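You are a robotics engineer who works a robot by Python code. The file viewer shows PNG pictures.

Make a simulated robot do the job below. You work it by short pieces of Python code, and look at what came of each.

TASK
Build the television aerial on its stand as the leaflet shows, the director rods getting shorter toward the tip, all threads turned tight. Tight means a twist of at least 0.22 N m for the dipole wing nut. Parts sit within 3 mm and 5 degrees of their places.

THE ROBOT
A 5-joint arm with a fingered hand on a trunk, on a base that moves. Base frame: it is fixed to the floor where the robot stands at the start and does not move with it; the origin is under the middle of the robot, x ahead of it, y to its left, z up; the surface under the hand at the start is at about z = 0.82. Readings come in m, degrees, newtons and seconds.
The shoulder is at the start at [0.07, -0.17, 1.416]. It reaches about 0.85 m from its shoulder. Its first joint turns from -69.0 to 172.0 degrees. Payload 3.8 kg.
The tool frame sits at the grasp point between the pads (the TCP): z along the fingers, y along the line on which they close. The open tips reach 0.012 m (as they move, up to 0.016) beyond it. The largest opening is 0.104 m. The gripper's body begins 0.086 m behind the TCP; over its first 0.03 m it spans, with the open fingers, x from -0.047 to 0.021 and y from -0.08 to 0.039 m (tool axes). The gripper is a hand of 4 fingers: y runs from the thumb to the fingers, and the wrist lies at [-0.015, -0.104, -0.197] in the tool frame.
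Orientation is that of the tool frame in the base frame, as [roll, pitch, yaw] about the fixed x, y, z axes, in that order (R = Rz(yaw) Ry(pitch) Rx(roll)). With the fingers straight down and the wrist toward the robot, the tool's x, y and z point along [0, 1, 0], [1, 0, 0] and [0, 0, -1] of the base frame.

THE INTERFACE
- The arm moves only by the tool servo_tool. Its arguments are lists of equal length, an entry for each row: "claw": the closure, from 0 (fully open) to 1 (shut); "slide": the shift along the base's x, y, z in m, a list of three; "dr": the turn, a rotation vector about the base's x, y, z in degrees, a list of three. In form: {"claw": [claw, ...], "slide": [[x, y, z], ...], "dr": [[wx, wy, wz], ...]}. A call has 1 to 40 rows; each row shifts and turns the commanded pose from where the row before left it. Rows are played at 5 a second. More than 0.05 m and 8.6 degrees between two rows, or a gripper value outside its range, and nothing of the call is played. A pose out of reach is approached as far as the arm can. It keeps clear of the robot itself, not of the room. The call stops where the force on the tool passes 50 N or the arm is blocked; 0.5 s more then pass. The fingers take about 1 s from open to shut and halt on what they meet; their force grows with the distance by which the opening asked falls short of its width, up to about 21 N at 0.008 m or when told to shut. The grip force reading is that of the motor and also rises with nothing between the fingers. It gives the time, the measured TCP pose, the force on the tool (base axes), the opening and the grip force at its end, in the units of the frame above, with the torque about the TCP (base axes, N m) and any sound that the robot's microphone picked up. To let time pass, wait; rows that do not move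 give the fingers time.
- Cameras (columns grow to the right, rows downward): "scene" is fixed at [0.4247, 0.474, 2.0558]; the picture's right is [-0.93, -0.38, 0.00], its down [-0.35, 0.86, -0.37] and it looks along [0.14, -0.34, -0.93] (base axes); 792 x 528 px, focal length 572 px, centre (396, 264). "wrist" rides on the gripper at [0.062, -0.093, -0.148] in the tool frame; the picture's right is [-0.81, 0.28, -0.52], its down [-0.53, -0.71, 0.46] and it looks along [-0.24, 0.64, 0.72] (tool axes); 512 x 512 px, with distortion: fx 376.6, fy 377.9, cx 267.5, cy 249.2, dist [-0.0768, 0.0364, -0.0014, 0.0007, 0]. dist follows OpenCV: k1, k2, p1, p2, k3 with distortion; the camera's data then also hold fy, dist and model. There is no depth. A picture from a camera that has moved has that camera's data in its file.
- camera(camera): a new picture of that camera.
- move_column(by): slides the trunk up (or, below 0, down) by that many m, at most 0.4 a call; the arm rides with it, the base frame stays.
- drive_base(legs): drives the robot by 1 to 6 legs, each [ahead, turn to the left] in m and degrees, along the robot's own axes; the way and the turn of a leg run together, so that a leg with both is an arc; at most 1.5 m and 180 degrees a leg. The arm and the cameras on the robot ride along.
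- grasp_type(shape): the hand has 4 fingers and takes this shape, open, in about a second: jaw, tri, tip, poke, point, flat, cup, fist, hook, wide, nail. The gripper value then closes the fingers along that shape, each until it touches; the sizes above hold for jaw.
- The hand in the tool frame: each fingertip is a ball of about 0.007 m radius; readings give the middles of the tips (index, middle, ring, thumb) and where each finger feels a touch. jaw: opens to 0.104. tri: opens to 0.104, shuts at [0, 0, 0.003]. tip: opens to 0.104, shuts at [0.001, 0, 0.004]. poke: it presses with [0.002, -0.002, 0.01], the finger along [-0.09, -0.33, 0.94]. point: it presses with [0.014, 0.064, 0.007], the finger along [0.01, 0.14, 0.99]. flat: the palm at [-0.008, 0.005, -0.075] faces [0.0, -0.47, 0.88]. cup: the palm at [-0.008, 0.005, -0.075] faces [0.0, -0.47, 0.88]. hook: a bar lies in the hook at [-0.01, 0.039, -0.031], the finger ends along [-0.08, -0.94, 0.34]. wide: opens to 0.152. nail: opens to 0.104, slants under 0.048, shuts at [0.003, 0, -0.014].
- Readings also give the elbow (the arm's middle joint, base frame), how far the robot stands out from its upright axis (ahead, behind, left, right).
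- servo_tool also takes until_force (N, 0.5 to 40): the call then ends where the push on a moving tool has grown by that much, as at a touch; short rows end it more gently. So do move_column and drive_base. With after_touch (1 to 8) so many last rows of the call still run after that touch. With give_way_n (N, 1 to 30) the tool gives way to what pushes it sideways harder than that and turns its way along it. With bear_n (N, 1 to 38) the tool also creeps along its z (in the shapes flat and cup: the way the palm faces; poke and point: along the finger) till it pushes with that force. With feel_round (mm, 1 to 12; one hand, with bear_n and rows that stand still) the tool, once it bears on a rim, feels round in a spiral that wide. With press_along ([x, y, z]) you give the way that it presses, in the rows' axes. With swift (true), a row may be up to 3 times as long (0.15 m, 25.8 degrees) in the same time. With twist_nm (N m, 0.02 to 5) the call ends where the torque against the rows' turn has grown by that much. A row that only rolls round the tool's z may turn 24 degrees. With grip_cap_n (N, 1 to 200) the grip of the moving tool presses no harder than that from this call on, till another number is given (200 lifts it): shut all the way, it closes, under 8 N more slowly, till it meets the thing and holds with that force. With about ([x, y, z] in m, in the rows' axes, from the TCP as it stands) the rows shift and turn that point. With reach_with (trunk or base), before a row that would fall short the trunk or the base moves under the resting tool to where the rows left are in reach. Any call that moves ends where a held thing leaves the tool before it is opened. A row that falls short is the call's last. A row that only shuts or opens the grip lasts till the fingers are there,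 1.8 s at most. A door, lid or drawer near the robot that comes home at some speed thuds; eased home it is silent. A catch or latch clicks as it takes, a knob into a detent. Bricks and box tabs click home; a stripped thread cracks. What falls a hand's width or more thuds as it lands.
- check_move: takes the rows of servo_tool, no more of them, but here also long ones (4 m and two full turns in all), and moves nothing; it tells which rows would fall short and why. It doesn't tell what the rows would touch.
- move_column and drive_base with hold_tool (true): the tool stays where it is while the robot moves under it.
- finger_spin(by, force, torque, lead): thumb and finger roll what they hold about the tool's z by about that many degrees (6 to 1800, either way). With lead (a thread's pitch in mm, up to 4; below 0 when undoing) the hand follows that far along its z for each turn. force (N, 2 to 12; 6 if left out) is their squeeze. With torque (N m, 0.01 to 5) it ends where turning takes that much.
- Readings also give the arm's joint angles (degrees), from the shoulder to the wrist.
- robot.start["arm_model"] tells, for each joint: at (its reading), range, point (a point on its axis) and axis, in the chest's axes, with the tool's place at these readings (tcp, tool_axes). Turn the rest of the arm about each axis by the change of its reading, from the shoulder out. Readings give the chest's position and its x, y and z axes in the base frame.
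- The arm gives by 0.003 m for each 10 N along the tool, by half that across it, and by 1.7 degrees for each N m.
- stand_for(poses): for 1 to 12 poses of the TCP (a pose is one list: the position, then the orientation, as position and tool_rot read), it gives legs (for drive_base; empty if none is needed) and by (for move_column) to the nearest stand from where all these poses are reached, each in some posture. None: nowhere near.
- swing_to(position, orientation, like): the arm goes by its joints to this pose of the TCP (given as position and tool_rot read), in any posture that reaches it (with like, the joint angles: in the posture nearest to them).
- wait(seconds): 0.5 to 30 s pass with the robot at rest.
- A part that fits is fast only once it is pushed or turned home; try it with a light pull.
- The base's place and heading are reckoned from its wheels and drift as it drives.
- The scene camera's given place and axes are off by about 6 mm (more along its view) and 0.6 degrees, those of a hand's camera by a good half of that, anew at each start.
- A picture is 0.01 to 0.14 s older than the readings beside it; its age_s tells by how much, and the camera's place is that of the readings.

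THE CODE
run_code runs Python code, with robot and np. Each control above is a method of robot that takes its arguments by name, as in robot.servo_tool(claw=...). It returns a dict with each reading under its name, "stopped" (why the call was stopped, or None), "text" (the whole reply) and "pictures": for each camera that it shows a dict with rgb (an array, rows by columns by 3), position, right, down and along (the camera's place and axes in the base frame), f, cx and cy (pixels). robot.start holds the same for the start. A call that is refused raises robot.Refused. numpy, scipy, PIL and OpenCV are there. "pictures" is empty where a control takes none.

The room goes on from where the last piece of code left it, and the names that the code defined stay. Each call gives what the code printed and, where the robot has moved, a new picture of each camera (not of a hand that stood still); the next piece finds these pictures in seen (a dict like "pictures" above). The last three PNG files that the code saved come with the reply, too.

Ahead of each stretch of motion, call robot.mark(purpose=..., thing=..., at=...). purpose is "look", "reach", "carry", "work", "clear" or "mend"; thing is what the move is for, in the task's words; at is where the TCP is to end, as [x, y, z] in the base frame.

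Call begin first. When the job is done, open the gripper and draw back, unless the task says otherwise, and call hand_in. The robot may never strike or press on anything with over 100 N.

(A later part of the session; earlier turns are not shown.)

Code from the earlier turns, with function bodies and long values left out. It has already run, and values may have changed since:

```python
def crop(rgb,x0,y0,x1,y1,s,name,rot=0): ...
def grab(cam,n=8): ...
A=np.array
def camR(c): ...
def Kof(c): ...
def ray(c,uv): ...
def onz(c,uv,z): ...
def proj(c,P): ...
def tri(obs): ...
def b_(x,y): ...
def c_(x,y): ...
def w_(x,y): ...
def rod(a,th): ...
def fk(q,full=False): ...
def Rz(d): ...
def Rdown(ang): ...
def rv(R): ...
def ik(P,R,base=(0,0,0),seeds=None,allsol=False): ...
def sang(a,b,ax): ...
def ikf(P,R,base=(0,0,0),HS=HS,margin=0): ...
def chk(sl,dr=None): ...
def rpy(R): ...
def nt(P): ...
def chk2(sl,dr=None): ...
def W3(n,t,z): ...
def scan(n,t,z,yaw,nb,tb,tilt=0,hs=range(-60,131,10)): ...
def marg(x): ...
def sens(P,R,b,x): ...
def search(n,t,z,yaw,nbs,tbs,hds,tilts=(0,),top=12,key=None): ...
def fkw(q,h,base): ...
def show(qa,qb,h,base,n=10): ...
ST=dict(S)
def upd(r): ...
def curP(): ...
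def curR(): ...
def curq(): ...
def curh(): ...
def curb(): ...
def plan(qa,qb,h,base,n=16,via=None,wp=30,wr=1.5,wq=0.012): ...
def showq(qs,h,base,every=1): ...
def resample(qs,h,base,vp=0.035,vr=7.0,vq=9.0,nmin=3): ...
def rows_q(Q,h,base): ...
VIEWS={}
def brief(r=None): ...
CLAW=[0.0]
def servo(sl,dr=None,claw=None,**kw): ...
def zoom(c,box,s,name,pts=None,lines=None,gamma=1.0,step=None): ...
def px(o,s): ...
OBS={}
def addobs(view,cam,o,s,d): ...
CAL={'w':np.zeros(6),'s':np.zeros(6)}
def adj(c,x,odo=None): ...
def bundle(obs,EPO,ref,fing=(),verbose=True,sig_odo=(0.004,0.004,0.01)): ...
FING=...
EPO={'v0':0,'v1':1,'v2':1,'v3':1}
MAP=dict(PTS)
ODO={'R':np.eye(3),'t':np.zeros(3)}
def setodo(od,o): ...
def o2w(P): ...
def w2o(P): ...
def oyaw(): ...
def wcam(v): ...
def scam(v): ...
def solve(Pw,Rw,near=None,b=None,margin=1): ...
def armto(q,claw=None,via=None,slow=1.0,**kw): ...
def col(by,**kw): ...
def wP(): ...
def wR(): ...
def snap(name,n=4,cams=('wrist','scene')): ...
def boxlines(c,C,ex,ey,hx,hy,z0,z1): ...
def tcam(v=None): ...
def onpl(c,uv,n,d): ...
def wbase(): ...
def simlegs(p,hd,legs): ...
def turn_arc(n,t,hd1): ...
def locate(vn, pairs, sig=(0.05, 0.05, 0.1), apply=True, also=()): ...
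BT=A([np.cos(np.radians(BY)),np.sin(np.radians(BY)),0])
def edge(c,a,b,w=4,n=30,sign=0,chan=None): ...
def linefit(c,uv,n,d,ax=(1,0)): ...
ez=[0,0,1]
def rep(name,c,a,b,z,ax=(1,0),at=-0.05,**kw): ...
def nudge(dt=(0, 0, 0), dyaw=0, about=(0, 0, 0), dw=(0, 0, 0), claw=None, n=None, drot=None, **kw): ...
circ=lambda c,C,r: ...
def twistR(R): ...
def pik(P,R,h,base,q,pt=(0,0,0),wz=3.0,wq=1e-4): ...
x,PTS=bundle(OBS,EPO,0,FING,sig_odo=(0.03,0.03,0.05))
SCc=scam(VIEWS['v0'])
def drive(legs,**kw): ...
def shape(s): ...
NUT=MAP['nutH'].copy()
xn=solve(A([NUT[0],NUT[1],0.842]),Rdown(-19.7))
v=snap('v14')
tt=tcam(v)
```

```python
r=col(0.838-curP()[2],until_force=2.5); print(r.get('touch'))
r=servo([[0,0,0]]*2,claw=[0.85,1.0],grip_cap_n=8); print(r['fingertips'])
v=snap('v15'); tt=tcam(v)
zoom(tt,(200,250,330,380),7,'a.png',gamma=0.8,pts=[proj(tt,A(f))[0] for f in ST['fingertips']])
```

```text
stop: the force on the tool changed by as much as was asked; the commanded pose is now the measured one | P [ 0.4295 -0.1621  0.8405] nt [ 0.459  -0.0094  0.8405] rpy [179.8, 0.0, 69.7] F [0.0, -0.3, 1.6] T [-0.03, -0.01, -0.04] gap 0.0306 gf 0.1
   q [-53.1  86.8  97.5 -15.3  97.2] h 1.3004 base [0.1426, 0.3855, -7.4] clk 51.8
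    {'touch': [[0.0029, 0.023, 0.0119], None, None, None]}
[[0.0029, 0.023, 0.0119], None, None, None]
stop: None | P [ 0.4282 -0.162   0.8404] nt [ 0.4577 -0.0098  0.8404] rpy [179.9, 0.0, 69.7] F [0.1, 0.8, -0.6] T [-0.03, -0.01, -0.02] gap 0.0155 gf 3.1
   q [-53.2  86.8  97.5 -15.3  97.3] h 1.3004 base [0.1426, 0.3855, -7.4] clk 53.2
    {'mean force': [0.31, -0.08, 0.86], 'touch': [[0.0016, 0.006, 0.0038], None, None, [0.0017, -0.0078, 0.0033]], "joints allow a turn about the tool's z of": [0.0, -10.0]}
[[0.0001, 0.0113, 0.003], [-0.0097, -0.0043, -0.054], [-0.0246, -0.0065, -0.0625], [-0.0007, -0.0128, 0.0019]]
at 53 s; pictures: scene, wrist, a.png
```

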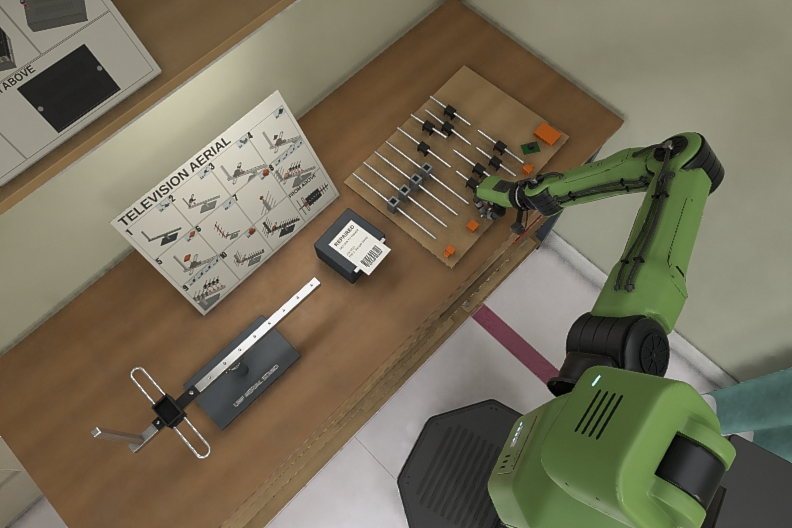

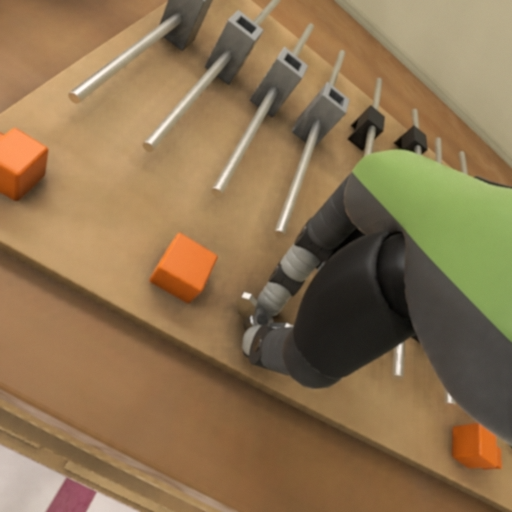

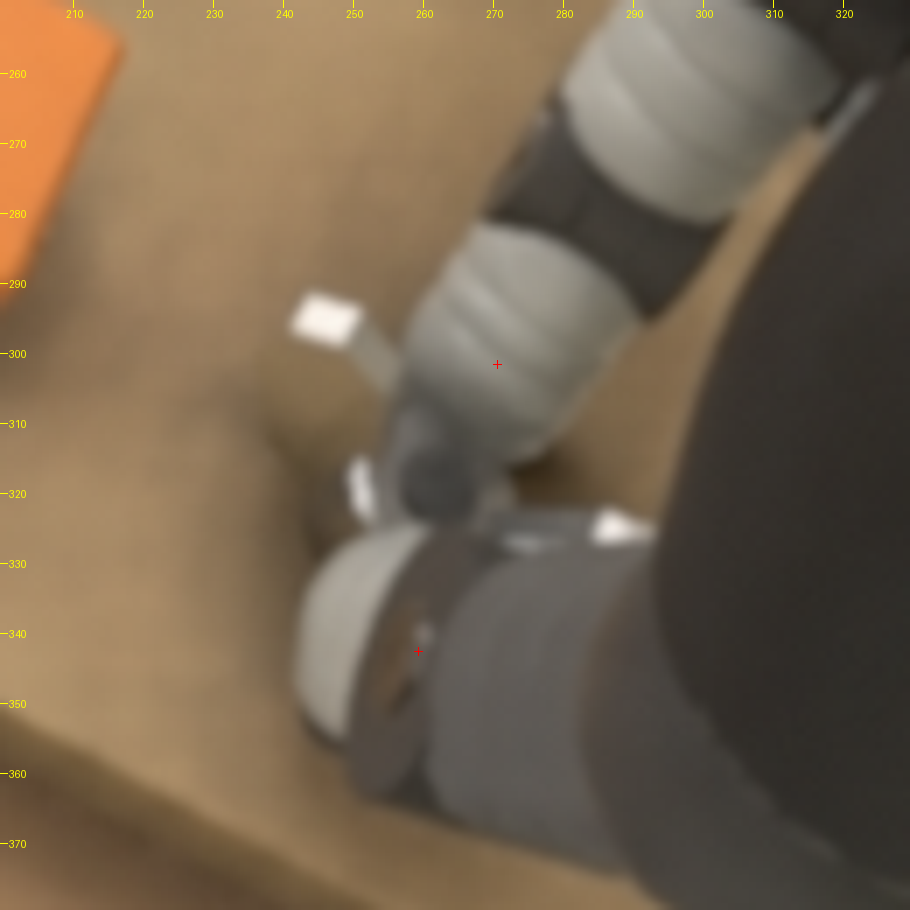

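```python
r=servo([[0,0,0]]*2,claw=[1.0,1.0],grip_cap_n=10)
robot.mark(purpose='carry',thing='wing nut',at=W3(0.639,0.713,0.96).tolist())
if ST['gripper_force']>5:
    col(0.16)
    v=snap('v16'); tt=tcam(v)
    zoom(tt,(200,250,330,380),7,'a.png',gamma=0.8,pts=[proj(tt,A(f))[0] for f in ST['fingertips']])
```

```text
stop: None | P [ 0.4283 -0.1619  0.8407] nt [ 0.4578 -0.0096  0.8407] rpy [179.9, 0.1, 69.7] F [-0.3, -0.2, 0.6] T [0.0, -0.01, 0.01] gap 0.0126 gf 4.1
   q [-53.2  86.8  97.5 -15.3  97.3] h 1.3004 base [0.1426, 0.3855, -7.4] clk 54.0
    {'mean force': [-0.51, 0.14, 0.55], 'touch': [[0.0021, 0.005, 0.0037], None, None, [0.0015, -0.0068, 0.0034]], "joints allow a turn about the tool's z of": [0.0, -10.0]}
at 54 s; pictures: scene, wrist
```

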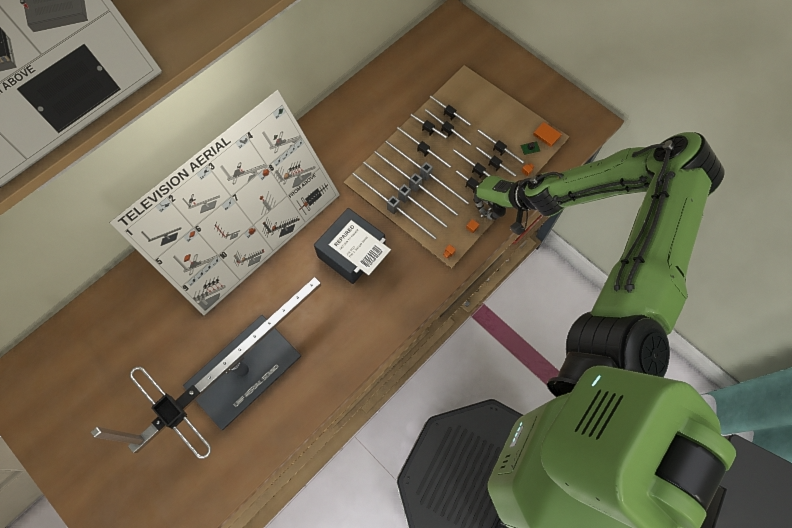

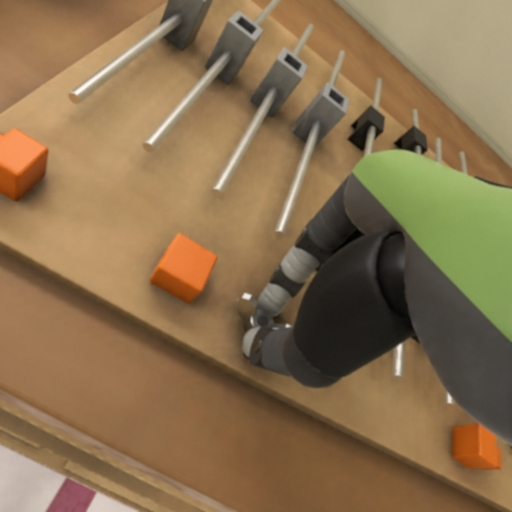

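```python
col(0.17)
v=snap('v16'); tt=tcam(v)
zoom(tt,(200,250,330,380),7,'a.png',gamma=0.8,pts=[proj(tt,A(f))[0] for f in ST['fingertips']]); print(ST['fingertips'])
BOLT=wcam(VIEWS['v12']); BOLT=onz(BOLT,px((100,200),4)((318,931)),0.951); print(nt(BOLT))
for hd,tb in [(35,0.812),(30,0.86),(25,0.90)]:
    bb=W3(0.035,tb,0)
    for a in [0,-10,-20,-30,-40,-50]:
        print(hd,a,[z.round(2).tolist() for z in ikf(A([BOLT[0],BOLT[1],0.952]),Rdown(hd+a),(bb[0],bb[1],hd),HS=np.arange(1.1,1.6,0.004))])
```

```text
stop: None | P [ 0.4287 -0.1649  1.0104] nt [ 0.4592 -0.0123  1.0104] rpy [179.9, 0.0, 69.6] F [-1.5, -0.6, 0.1] T [0.01, -0.03, -0.01] gap 0.012 gf 4.8
   q [-53.2  86.7  97.5 -15.3  97.2] h 1.471 base [0.1426, 0.3855, -7.4] clk 56.5
    {'touch': [[0.0024, 0.0048, 0.0044], None, None, [0.0028, -0.0074, 0.0042]]}
[[0.0008, 0.0112, 0.0044], [-0.0084, -0.0026, -0.0563], [-0.0249, -0.0057, -0.0622], [-0.0007, -0.0128, 0.0019]]
[0.64   0.7128 0.951 ]
35 0 [[-53.01, 74.5, 81.48, 8.54, 74.51, 1.46]]
35 -10 [[-51.44, 71.77, 84.24, -0.54, 79.69, 1.47]]
35 -20 [[-50.27, 69.79, 87.23, -9.89, 85.55, 1.47]]
35 -30 [[-50.06, 69.37, 90.84, -19.57, 93.09, 1.47]]
35 -40 [[-52.47, 72.63, 95.72, -29.62, 104.95, 1.46]]
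35 -50 [[-60.74, 83.43, 101.41, -39.04, 126.19, 1.44]]
30 0 [[-53.01, 76.5, 81.07, 8.95, 76.51, 1.45]]
30 -10 [[-51.71, 74.11, 84.08, -0.3, 82.05, 1.46]]
30 -20 [[-50.94, 72.64, 87.37, -9.81, 88.47, 1.46]]
30 -30 [[-51.35, 73.01, 91.25, -19.57, 96.92, 1.46]]
30 -40 [[-54.56, 77.23, 96.06, -29.41, 109.97, 1.45]]
30 -50 [[-63.23, 88.19, 100.68, -38.13, 131.56, 1.43]]
25 0 [[-53.01, 79.77, 81.69, 8.33, 79.78, 1.44]]
25 -10 [[-52.14, 77.92, 85.02, -1.14, 85.88, 1.44]]
25 -20 [[-51.98, 77.26, 88.63, -10.8, 93.2, 1.45]]
25 -30 [[-53.3, 78.81, 92.69, -20.54, 103.03, 1.44]]
25 -40 [[-57.65, 84.38, 97.03, -29.89, 117.74, 1.43]]
25 -50 []
at 56 s; pictures: scene, wrist, a.png
```

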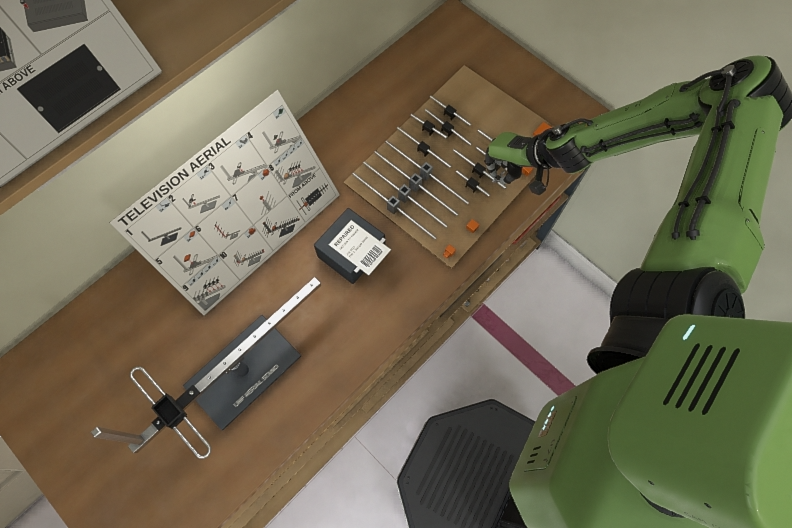

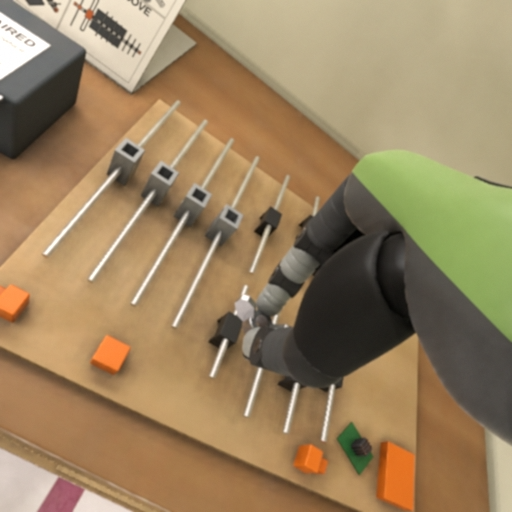

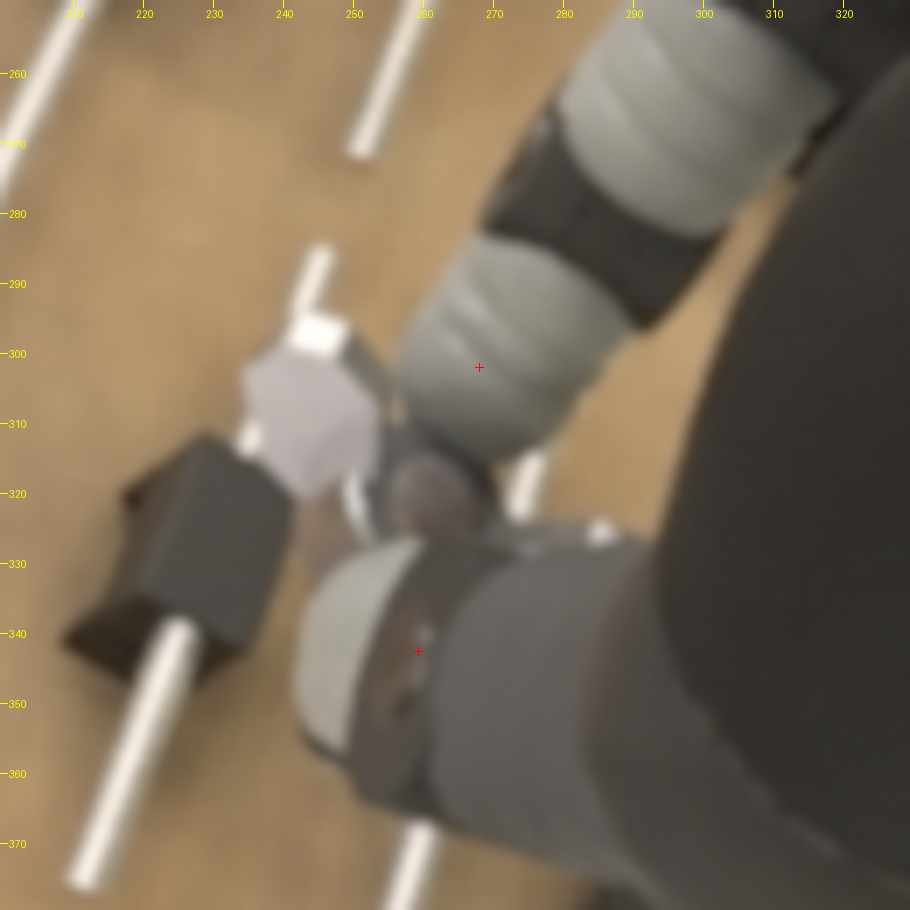

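```python
nut_t=onpl(tt,px((200,250),7)((433,495)),ez,0.003); print('nut hole in tool',nut_t)
legs=turn_arc(0.04,0.47,63); print(legs); drive(legs)
v=snap('v17'); c=wcam(v)
BZ=0.939
B8=MAP['s8'].copy(); B8[2]=BZ+0.003
zoom(c,(0,0,512,512),2.5,'a.png',pts=proj(c,A([BOLT,B8,B8-0.038*BT,B8-0.076*BT]+[MAP[k] for k in ['reM','plMP','plPP','pMM','tabC']])),gamma=0.9); print(nt(wP()))
```

```text
nut hole in tool [ 0.0016 -0.001   0.003 ]
[[0, np.float64(62.42384425890474)], [np.float64(0.0625503430284268), np.float64(7.5169929706363945)]]
stop: stopped in leg 1: the held thing left the tool; the commanded pose is now the measured one | P [0.7608 0.3208 1.0121] nt [0.6101 0.5564 1.0121] rpy [179.9, 0.0, 126.1] F [0.3, -0.4, -0.1] T [-0.02, -0.03, 0.03] gap 0.0002 gf 8.4
   q [-53.2  87.1  97.8 -15.7  97.6] h 1.4704 base [0.1468, 0.3889, 49.1] clk 60.3
    {'heard': 'thud', 'stopped in leg 1': 'the held thing left the tool; the commanded pose is now the measured one'}
   base by wheels [0.0273 0.4102] hd 49.5 | by command [0.04 0.47] hd 63.0
[0.6278 0.5552 1.0121]
at 60 s; pictures: scene, wrist, a.png
```

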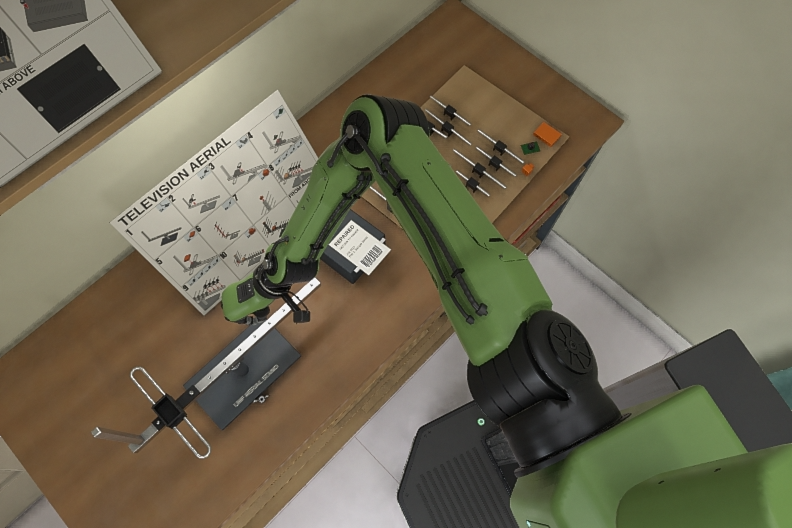

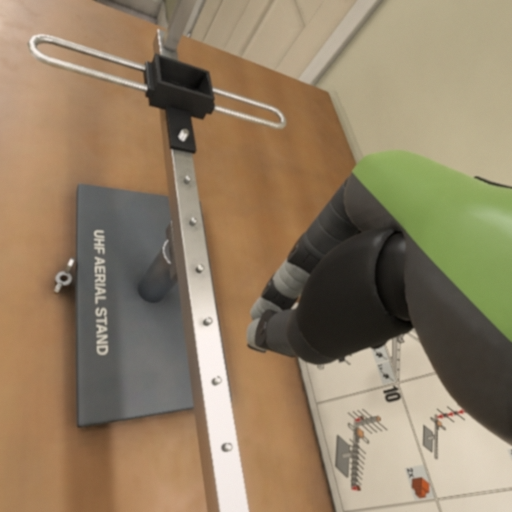

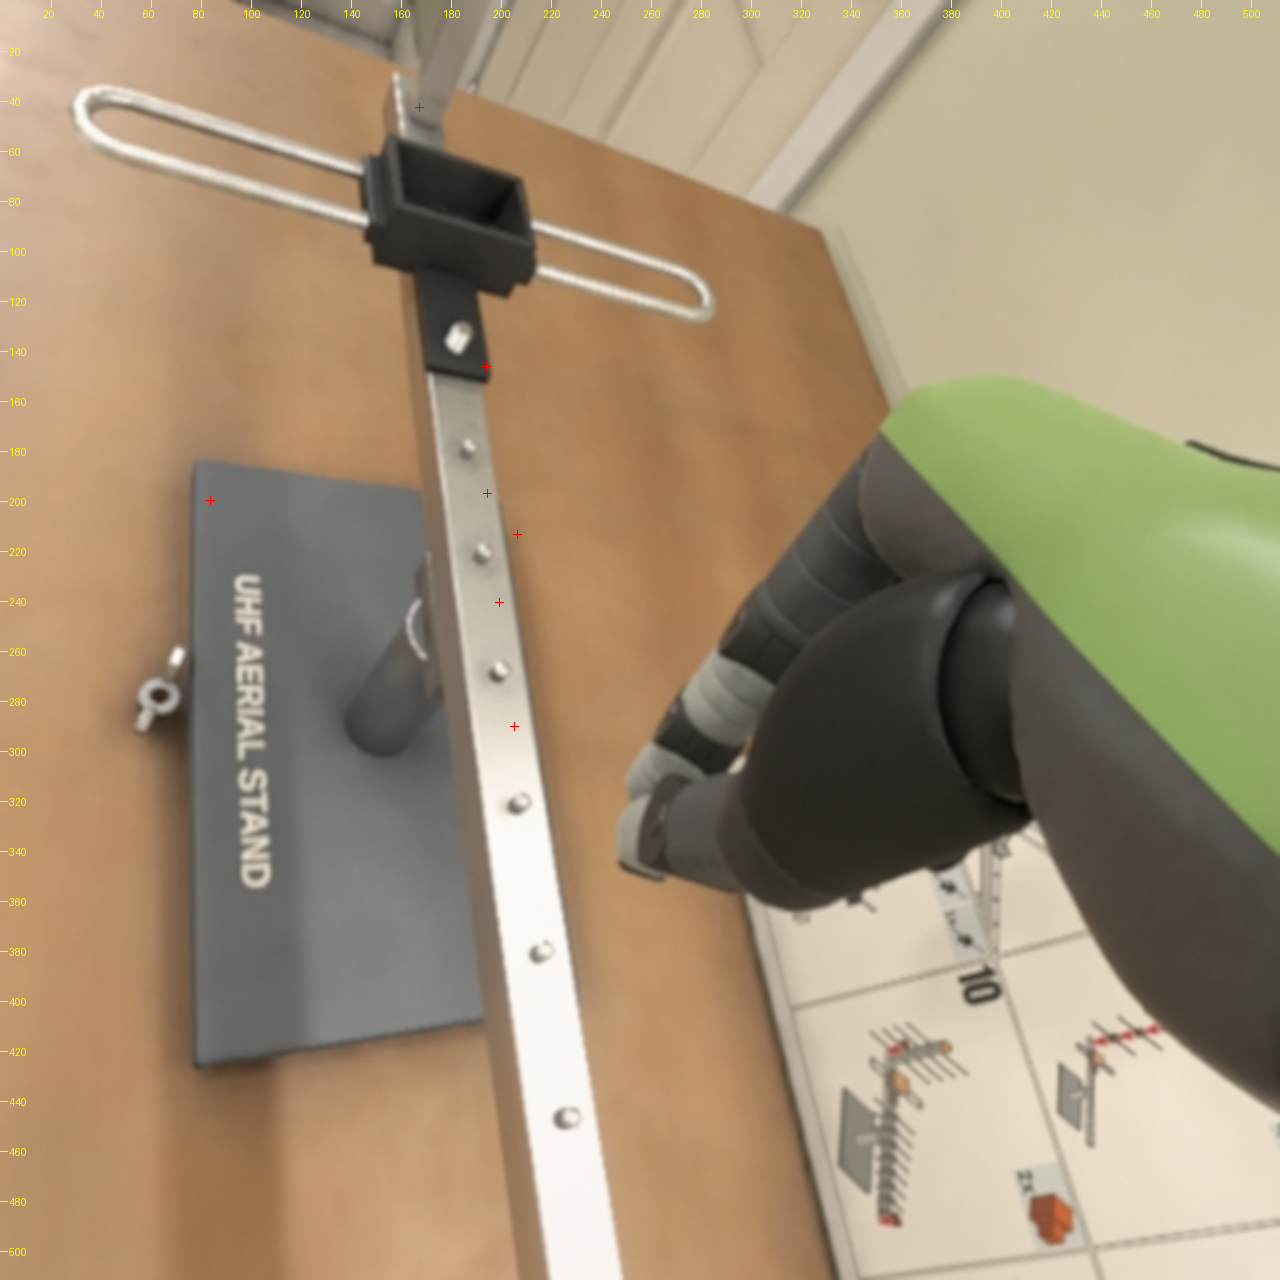

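```python
addobs('v17','wrist',(0,0),2.5,dict(s8=(468,447),s7=(483,552),s6=(499,671),s5=(519,803),s4=(541,951),s3=(567,1118),reM=(396,73),plMP=(195,461),plMM=(196,1065),boltT=(462,329)))
EPO['v17']=4
x,PTS=bundle(OBS,EPO,0,FING,sig_odo=(0.03,0.03,0.05))
CAL['w']=x[:6].copy(); CAL['s']=x[6:12].copy(); MAP.update(PTS); SCc=scam(VIEWS['v0'])
setodo(x[21:24],ST['chest position']); VIEWS['v17']['odo']=dict(ODO)
for k in ['boltT','boltB','s8','s7','s6','s5','s4','s3','reM','pMM','plMP','plMM','plPP','tabC']: print(k,nt(PTS[k]))
zoom(VIEWS['v17']['wrist'],(30,240,105,315),13,'a.png'); zoom(VIEWS['v17']['scene'],(240,380,285,420),20,'b.png'); zoom(VIEWS['v17']['wrist'],(300,330,512,512),6,'c.png')
```

```text
Traceback (most recent call last):
  File "code46", line 4, in <module>
    x,PTS=bundle(OBS,EPO,0,FING,sig_odo=(0.03,0.03,0.05))
          ~~~~~~^^^^^^^^^^^^^^^^^^^^^^^^^^^^^^^^^^^^^^^^^
  File "code17", line 51, in bundle
    sol=least_squares(f,np.r_[np.zeros(n0),X0.ravel()],loss='soft_l1',f_scale=2,x_scale=0.01); x=sol.x
  File "code17", line 43, in f
    X=x[n0:].reshape(-1,3); C=cams(x); res={}
                              ~~~~^^^
  File "code17", line 38, in cams
    e=EPO[g[0]]; j=12+3*ne+6*vs.index(g); od=None if e==ref else np.r_[x[12+3*eps.index(e):15+3*eps.index(e)],v['st']['chest position'][:2]]
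      ~~~^^^^^^
KeyError: 'v14'
at 60 s; pictures: none, as the robot has not moved
```

```python
EPO['v14']=3
x,PTS=bundle(OBS,EPO,0,FING,sig_odo=(0.03,0.03,0.05))
CAL['w']=x[:6].copy(); CAL['s']=x[6:12].copy(); MAP.update(PTS); SCc=scam(VIEWS['v0'])
setodo(x[21:24],ST['chest position']); VIEWS['v17']['odo']=dict(ODO)
for k in ['boltT','boltB','s8','s7','s6','s5','s4','s3','reM','pMM','plMP','plMM','plPP','tabC']: print(k,nt(PTS[k]))
zoom(VIEWS['v17']['wrist'],(30,240,105,315),13,'a.png'); zoom(VIEWS['v17']['scene'],(240,380,285,420),20,'b.png'); zoom(VIEWS['v17']['wrist'],(300,330,512,512),6,'c.png')
```

```text
wrist [-0.0013 -0.0002 -0.0017] [-0.2938  0.1019 -0.1518] sd [0.0009 0.0009 0.0012] [0.1789 0.1774 0.1837] 
scene [ 0.0139 -0.0015  0.004 ] [-0.4031 -0.0627  0.0045] 
odo [ 0.001   0.0005 -0.0108  0.0116 -0.0086 -0.0398  0.0163 -0.0105  0.0061  0.0123 -0.0103 -0.02  ]
('v0', 'wrist') rms 0.27 []
('v1', 'wrist') rms 0.25 []
('v2', 'wrist') rms 0.28 []
('v3', 'wrist') rms 0.24 []
('v0', 'scene') rms 0.22 []
('v7', 'wrist') rms 0.35 []
('v8', 'wrist') rms 0.82 [('plMP', [-2.4, -1.8])]
('v9', 'wrist') rms 0.32 []
('v13', 'wrist') rms 0.28 []
('v14', 'wrist') rms 0.17 []
('v17', 'wrist') rms 0.23 []
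boltT [0.6403 0.7128 0.9486]
boltB [0.6399 0.7128 0.9384]
s8 [0.6376 0.671  0.9411]
s7 [0.6349 0.632  0.9428]
s6 [0.634  0.595  0.9407]
s5 [0.6316 0.5567 0.9421]
s4 [0.6284 0.5188 0.9447]
s3 [0.6238 0.4816 0.9506]
reM [0.6392 0.858  0.9364]
pMM [0.6409 0.8302 1.1076]
plMP [0.5773 0.7358 0.8292]
plMM [0.5667 0.5173 0.8233]
plPP [0.7024 0.7276 0.8402]
tabC [0.4627 1.0643 0.8237]
at 60 s; pictures: a.png, b.png, c.png
```

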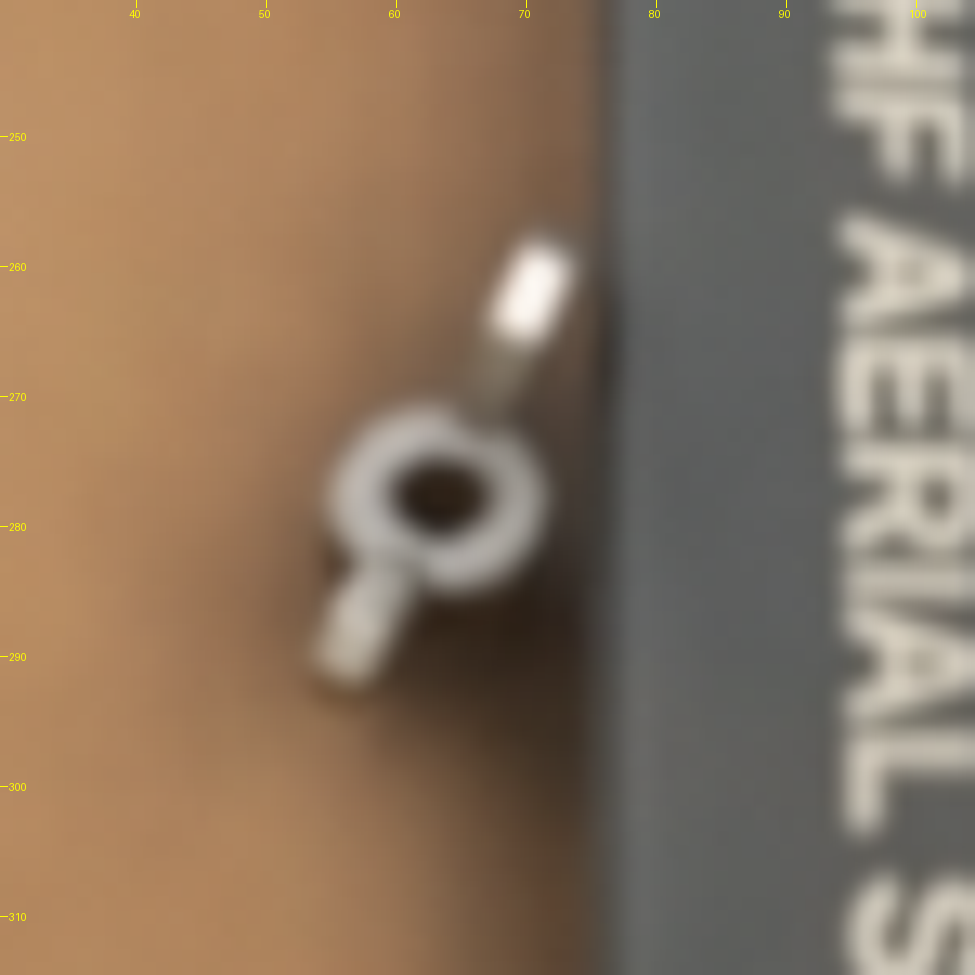

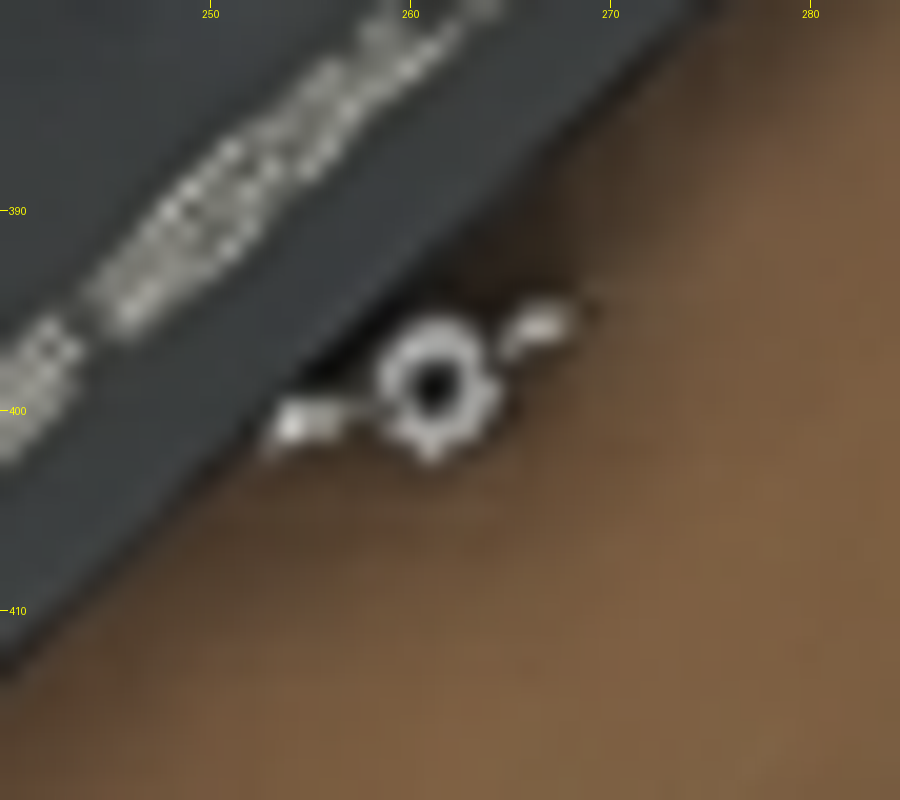

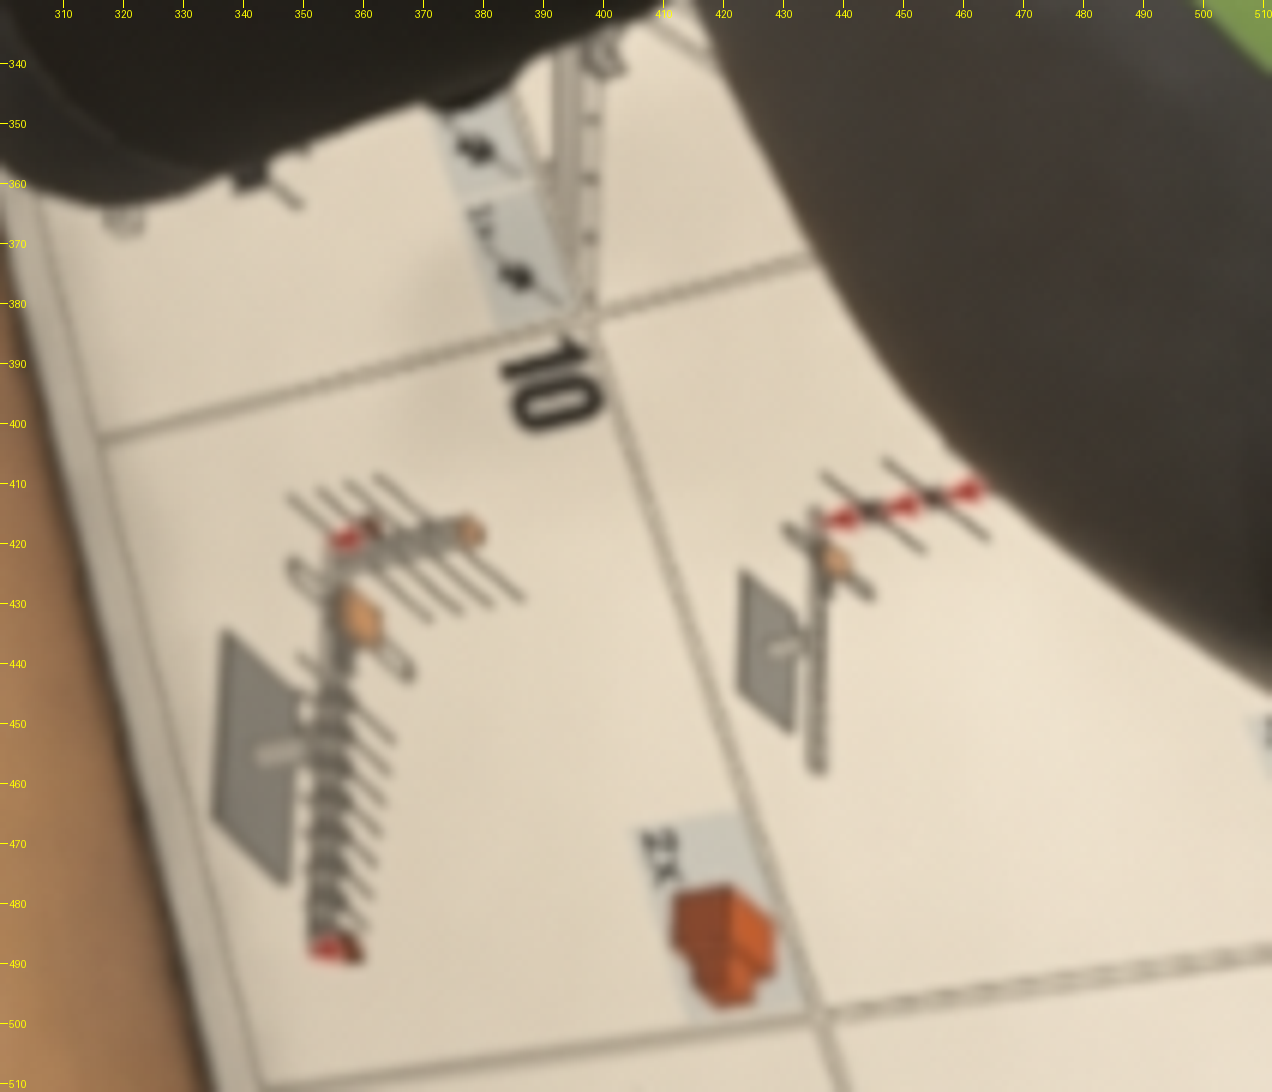

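```python
t16=tcam(VIEWS['v16'])
for u in [(243,372),(262,455),(300,497),(375,470),(380,410),(337,358),(290,342)]:
    p_=onpl(t16,px((200,250),7)(u),[0,1,0],-0.003); print('wing r %.4f h %.4f'%(p_[0]-0.0016,0.0115-p_[2]))
c=wcam(VIEWS['v17']); s17=scam(VIEWS['v17']); f1=px((30,240),13); f2=px((240,380),20)
for nm,a_,b2 in [('hub',(439,497),(435,385)),('w+',(532,292),(295,425)),('w-',(352,655),(540,327))]:
    X,e=tri([(c,f1(a_)),(s17,f2(b2))]); print(nm,nt(X),e,[nt(onz(c,f1(a_),z))[:2].round(4).tolist() for z in (0.832,0.841)])
print('plate edge',[nt(onz(c,f1((600,y)),z)).round(4).tolist() for y in (100,497,900) for z in (0.833,)])
print('table z check',nt(MAP['tabC']))
bw,hd=wbase(); print(nt(bw),hd)
NUT2=onz(c,f1((439,497)),0.832)
wa=onz(c,f1((532,292)),0.841)-onz(c,f1((352,655)),0.841); WA=np.degrees(np.arctan2(wa[1],wa[0])); print('wing heading',WA)
Pg=NUT2-0.0112*wa/np.linalg.norm(wa); Pg[2]=0.840
for yaw in [WA-90,WA+90]: print(yaw,ikf(w2o(Pg),ODO['R'].T@Rdown(yaw),curb()))
r=search(nt(Pg)[0],nt(Pg)[1],0.84,WA-90,[0.03],np.arange(0.4,1.2,0.1),range(-30,100,10))
```

```text
wing r 0.0176 h 0.0127
wing r 0.0116 h 0.0046
wing r 0.0070 h 0.0023
wing r 0.0055 h 0.0106
wing r 0.0092 h 0.0174
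wing r 0.0143 h 0.0201
wing r 0.0172 h 0.0188
hub [0.5616 0.6377 0.8276] [array([ 0.1, -0.1]), array([0.1, 0. ])] [[0.561, 0.6357], [0.5599, 0.6319]]
w+ [0.5674 0.6498 0.8339] [array([ 0.6, -0.2]), array([0.2, 0.1])] [[0.5672, 0.6505], [0.566, 0.6463]]
w- [0.5563 0.6257 0.8308] [array([ 0.9, -0.5]), array([0.3, 0.1])] [[0.5555, 0.6249], [0.5546, 0.6213]]
plate edge [[0.5719, 0.6645, 0.833], [0.5706, 0.6351, 0.833], [0.5692, 0.6072, 0.833]]
table z check [0.4627 1.0643 0.8237]
[0.0237 0.4095 0.    ] 48.03969230976523
wing heading 45.971758347948985
-44.028241652051015 []
135.971758347949 [array([-59.7512, 122.5214,  81.7173,  53.8059,  44.8888,   1.1904])]
dq 3.4 (0, 0.03, np.float64(0.7999999999999999), 20, 0.96, 37, [-28.76, 43.32, 101.89, -63.91, 88.75, 1.39])
dq 3.5 (0, 0.03, np.float64(0.7), 30, 1.02, 33, [-29.06, 43.11, 110.55, -78.37, 96.79, 1.36])
dq 3.6 (0, 0.03, np.float64(0.4), 60, 1.29, 20, [-10.42, 35.7, 94.61, -94.55, 107.41, 1.37])
dq 3.7 (0, 0.03, np.float64(0.7), 40, 0.84, 27, [-39.34, 45.98, 102.84, -69.14, 112.41, 1.4])
dq 3.7 (0, 0.03, np.float64(0.5), 50, 1.3, 20, [-18.07, 37.84, 107.12, -95.14, 104.2, 1.35])
dq 3.7 (0, 0.03, np.float64(0.6), 40, 1.18, 26, [-24.62, 40.52, 112.18, -89.24, 100.96, 1.34])
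dq 3.7 (0, 0.03, np.float64(0.6), 50, 0.77, 33, [-33.17, 40.94, 99.96, -76.28, 114.25, 1.41])
dq 3.7 (0, 0.03, np.float64(1.0999999999999999), 10, 0.76, 6, [-60.41, 79.85, 76.62, -16.26, 126.11, 1.33])
dq 4.3 (0, 0.03, np.float64(0.7999999999999999), 10, 1.43, 36, [-17.05, 36.41, 108.09, -73.19, 70.62, 1.34])
dq 4.3 (0, 0.03, np.float64(1.0999999999999999), 20, 1.27, 15, [-51.32, 61.51, 60.35, -8.32, 114.08, 1.39])
dq 4.8 (0, 0.03, np.float64(0.7999999999999999), 30, 1.13, 24, [-41.68, 49.93, 99.1, -58.19, 108.19, 1.4])
dq 4.9 (0, 0.03, np.float64(1.0999999999999999), 60, 2.64, 5, [146.58, 142.0, 52.51, -71.06, -58.67, 1.26])
at 60 s; pictures: none, as the robot has not moved
```

```python
for tb,hd in [(0.44,55),(0.44,60),(0.47,55),(0.47,60),(0.50,50),(0.50,55),(0.53,52)]:
    bb=W3(0.03,tb,0); bb=(bb[0],bb[1],hd)
    print(tb,hd,'pick',[z.round(2).tolist() for z in ikf(Pg,Rdown(WA-90),bb,HS=np.arange(1.1,1.6,0.004))])
    s=''
    for yaw in range(90,-51,-10):
        o=[z for z in ikf(A([BOLT[0],BOLT[1],0.955]),Rdown(yaw),bb,HS=np.arange(1.1,1.6,0.004)) if z[0]<60]
        s+=' %d:'%yaw+('/'.join('%.2f'%z[5] for z in o) or '-')
    print('    ',s)
```

```text
0.44 55 pick [[-12.68, 36.59, 102.61, -97.84, 104.79, 1.35]]
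      90:1.31 80:1.33 70:1.34 60:1.35 50:1.36 40:1.36 30:1.37 20:- 10:- 0:1.58 -10:1.52 -20:1.48 -30:1.45 -40:1.42 -50:1.39
0.44 60 pick [[-16.45, 35.86, 92.36, -87.41, 110.94, 1.4]]
      90:1.35 80:1.36 70:1.38 60:1.38 50:1.39 40:1.39 30:1.39 20:- 10:- 0:- -10:1.56 -20:1.53 -30:1.51 -40:1.50 -50:1.49
0.47 55 pick [[-17.64, 36.95, 100.42, -91.68, 107.77, 1.37]]
      90:1.34 80:1.35 70:1.36 60:1.37 50:1.38 40:1.38 30:1.38 20:- 10:- 0:- -10:1.55 -20:1.51 -30:1.49 -40:1.47 -50:1.45
0.47 60 pick [[-20.65, 36.15, 90.99, -82.64, 113.43, 1.42]]
      90:1.37 80:1.38 70:1.40 60:1.41 50:1.41 40:1.41 30:1.41 20:1.41 10:- 0:- -10:1.58 -20:1.55 -30:1.54 -40:1.53 -50:1.52
0.5 50 pick [[-18.07, 37.84, 107.12, -95.14, 104.2, 1.35]]
      90:1.33 80:1.34 70:1.35 60:1.36 50:1.37 40:1.37 30:1.37 20:1.38 10:- 0:- -10:1.53 -20:1.49 -30:1.46 -40:1.43 -50:1.40
0.5 55 pick [[-22.16, 37.46, 98.51, -86.16, 110.56, 1.4]]
      90:1.36 80:1.37 70:1.39 60:1.39 50:1.40 40:1.40 30:1.40 20:1.40 10:- 0:- -10:1.56 -20:1.54 -30:1.52 -40:1.50 -50:1.49
0.53 52 pick [[-24.52, 38.46, 101.52, -85.62, 109.81, 1.39]]
      90:1.36 80:1.37 70:1.39 60:1.39 50:1.40 40:1.40 30:1.40 20:1.40 10:- 0:- -10:1.56 -20:1.53 -30:1.51 -40:1.50 -50:1.49
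at 60 s; pictures: none, as the robot has not moved
```

```python
robot.mark(purpose='mend',thing='wing nut',at=Pg.tolist())
legs=turn_arc(0.033,0.47,57); print(legs)
p_,hd=wbase(); legs=[[0.06,57-hd]]; print(nt(simlegs(p_,hd,legs)[0]))
drive(legs)
xg=solve(Pg,Rdown(WA-90)); print(xg)
def showw(qs,every=1):
    for q in qs[::every]:
        p,R,pts=fkw(q,curh(),curb()); p=o2w(p); R=ODO['R']@R; yw,ln=twistR(R)
        print(q.round(0),'tcp',nt(p).round(3),'yaw %.0f lean %.0f'%(yw,ln),'knuckle',nt(p+R@A([0,0.05,-0.04])).round(3),'cam',nt(p+R@A([0.062,-0.093,-0.148])).round(3))
showw(plan(curq(),xg[:5],curh(),curb(),via=[-0.03,0.01,0.06]),2)
```

```text
[[0, np.float64(18.514843800498124)], [np.float64(0.061236028151550374), np.float64(-9.554536110263353)]]
[0.0422 0.4666 0.    ]
stop: None | P [0.7992 0.4634 1.013 ] nt [0.5987 0.7036 1.013 ] rpy [180.0, 0.0, 135.1] F [0.1, -0.4, 0.5] T [0.01, 0.01, 0.01] gap 0.0002 gf 10.4
   q [-53.3  87.2  97.9 -15.7  97.7] h 1.4695 base [0.1839, 0.4347, 58.2] clk 62.1
   base by wheels [0.0422 0.465 ] hd 57.0 | by command [0.0422 0.4666] hd 57.0
[-19.7608  36.7483 101.0449 -91.7382 110.5974   1.3802]
[-53.  87.  98. -16.  98.] tcp [0.618 0.689 1.011] yaw 44 lean 0 knuckle [0.64  0.733 1.051] cam [0.521 0.633 1.159]
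[-52.  82. 104. -27. 101.] tcp [0.6   0.682 1.005] yaw 34 lean 2 knuckle [0.63  0.721 1.047] cam [0.495 0.639 1.152]
[-49.  76. 110. -39. 103.] tcp [0.584 0.673 1.003] yaw 24 lean 4 knuckle [0.619 0.705 1.046] cam [0.472 0.646 1.149]
[-46.  69. 114. -51. 104.] tcp [0.57  0.665 1.001] yaw 13 lean 5 knuckle [0.611 0.688 1.045] cam [0.454 0.655 1.146]
[-41.  60. 116. -62. 103.] tcp [0.56  0.656 0.996] yaw 2 lean 6 knuckle [0.605 0.671 1.039] cam [0.445 0.666 1.141]
[-36.  52. 116. -72. 102.] tcp [0.555 0.648 0.984] yaw -9 lean 5 knuckle [0.602 0.654 1.027] cam [0.446 0.682 1.13 ]
[-30.  45. 112. -80. 103.] tcp [0.553 0.641 0.968] yaw -21 lean 3 knuckle [0.602 0.637 1.009] cam [0.458 0.698 1.116]
[-25.  40. 107. -87. 106.] tcp [0.554 0.633 0.949] yaw -33 lean 1 knuckle [0.602 0.621 0.989] cam [0.476 0.712 1.098]
[-20.  37. 101. -92. 111.] tcp [0.556 0.626 0.929] yaw -44 lean 0 knuckle [0.602 0.605 0.969] cam [0.497 0.721 1.077]
at 62 s; pictures: scene, wrist
```

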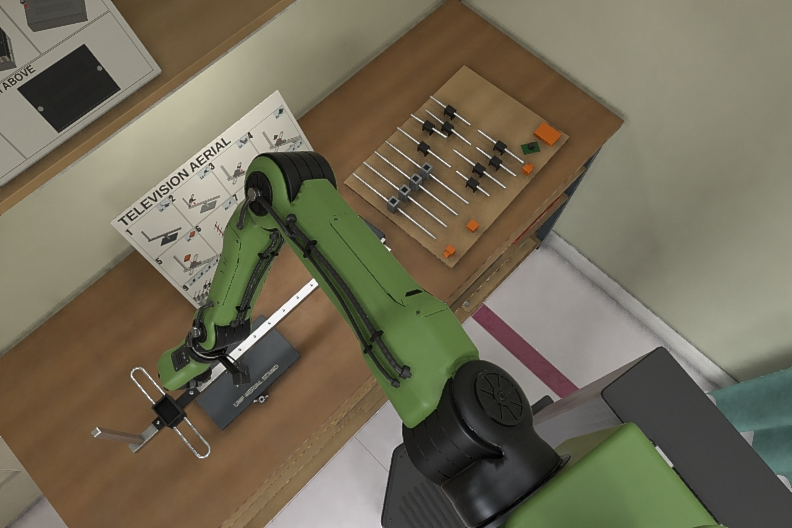

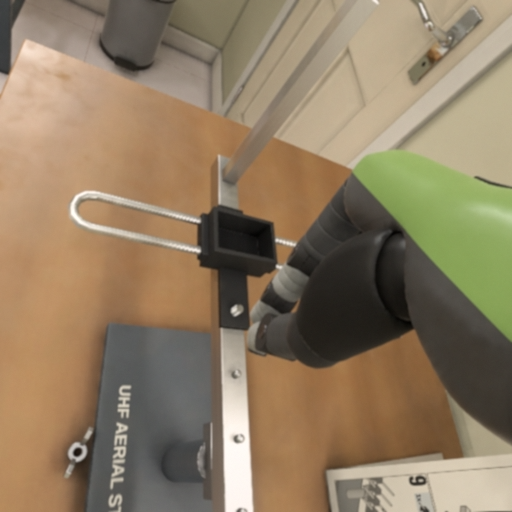

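```python
v=snap('v18')
armto(xg,claw=0.82,via=[-0.03,0.01,0.05])
v=snap('v19'); tt=tcam(v)
zoom(VIEWS['v18']['wrist'],(40,280,280,512),5,'a.png'); zoom(tt,(60,200,320,460),4,'b.png')
```

```text
stop: None | P [0.7188 0.4256 0.9303] nt [0.5355 0.6411 0.9303] rpy [-179.7, -0.1, 47.1] F [-0.4, -0.4, -0.5] T [0.01, -0.01, 0.02] gap 0.0199 gf 0.1
   q [-19.8  36.6 101.3 -91.6 110.7] h 1.4699 base [0.1838, 0.4346, 58.2] clk 65.6
    {"joints allow a turn about the tool's z of": [0.0, 0.0]}
at 66 s; pictures: scene, wrist, a.png, b.png
```

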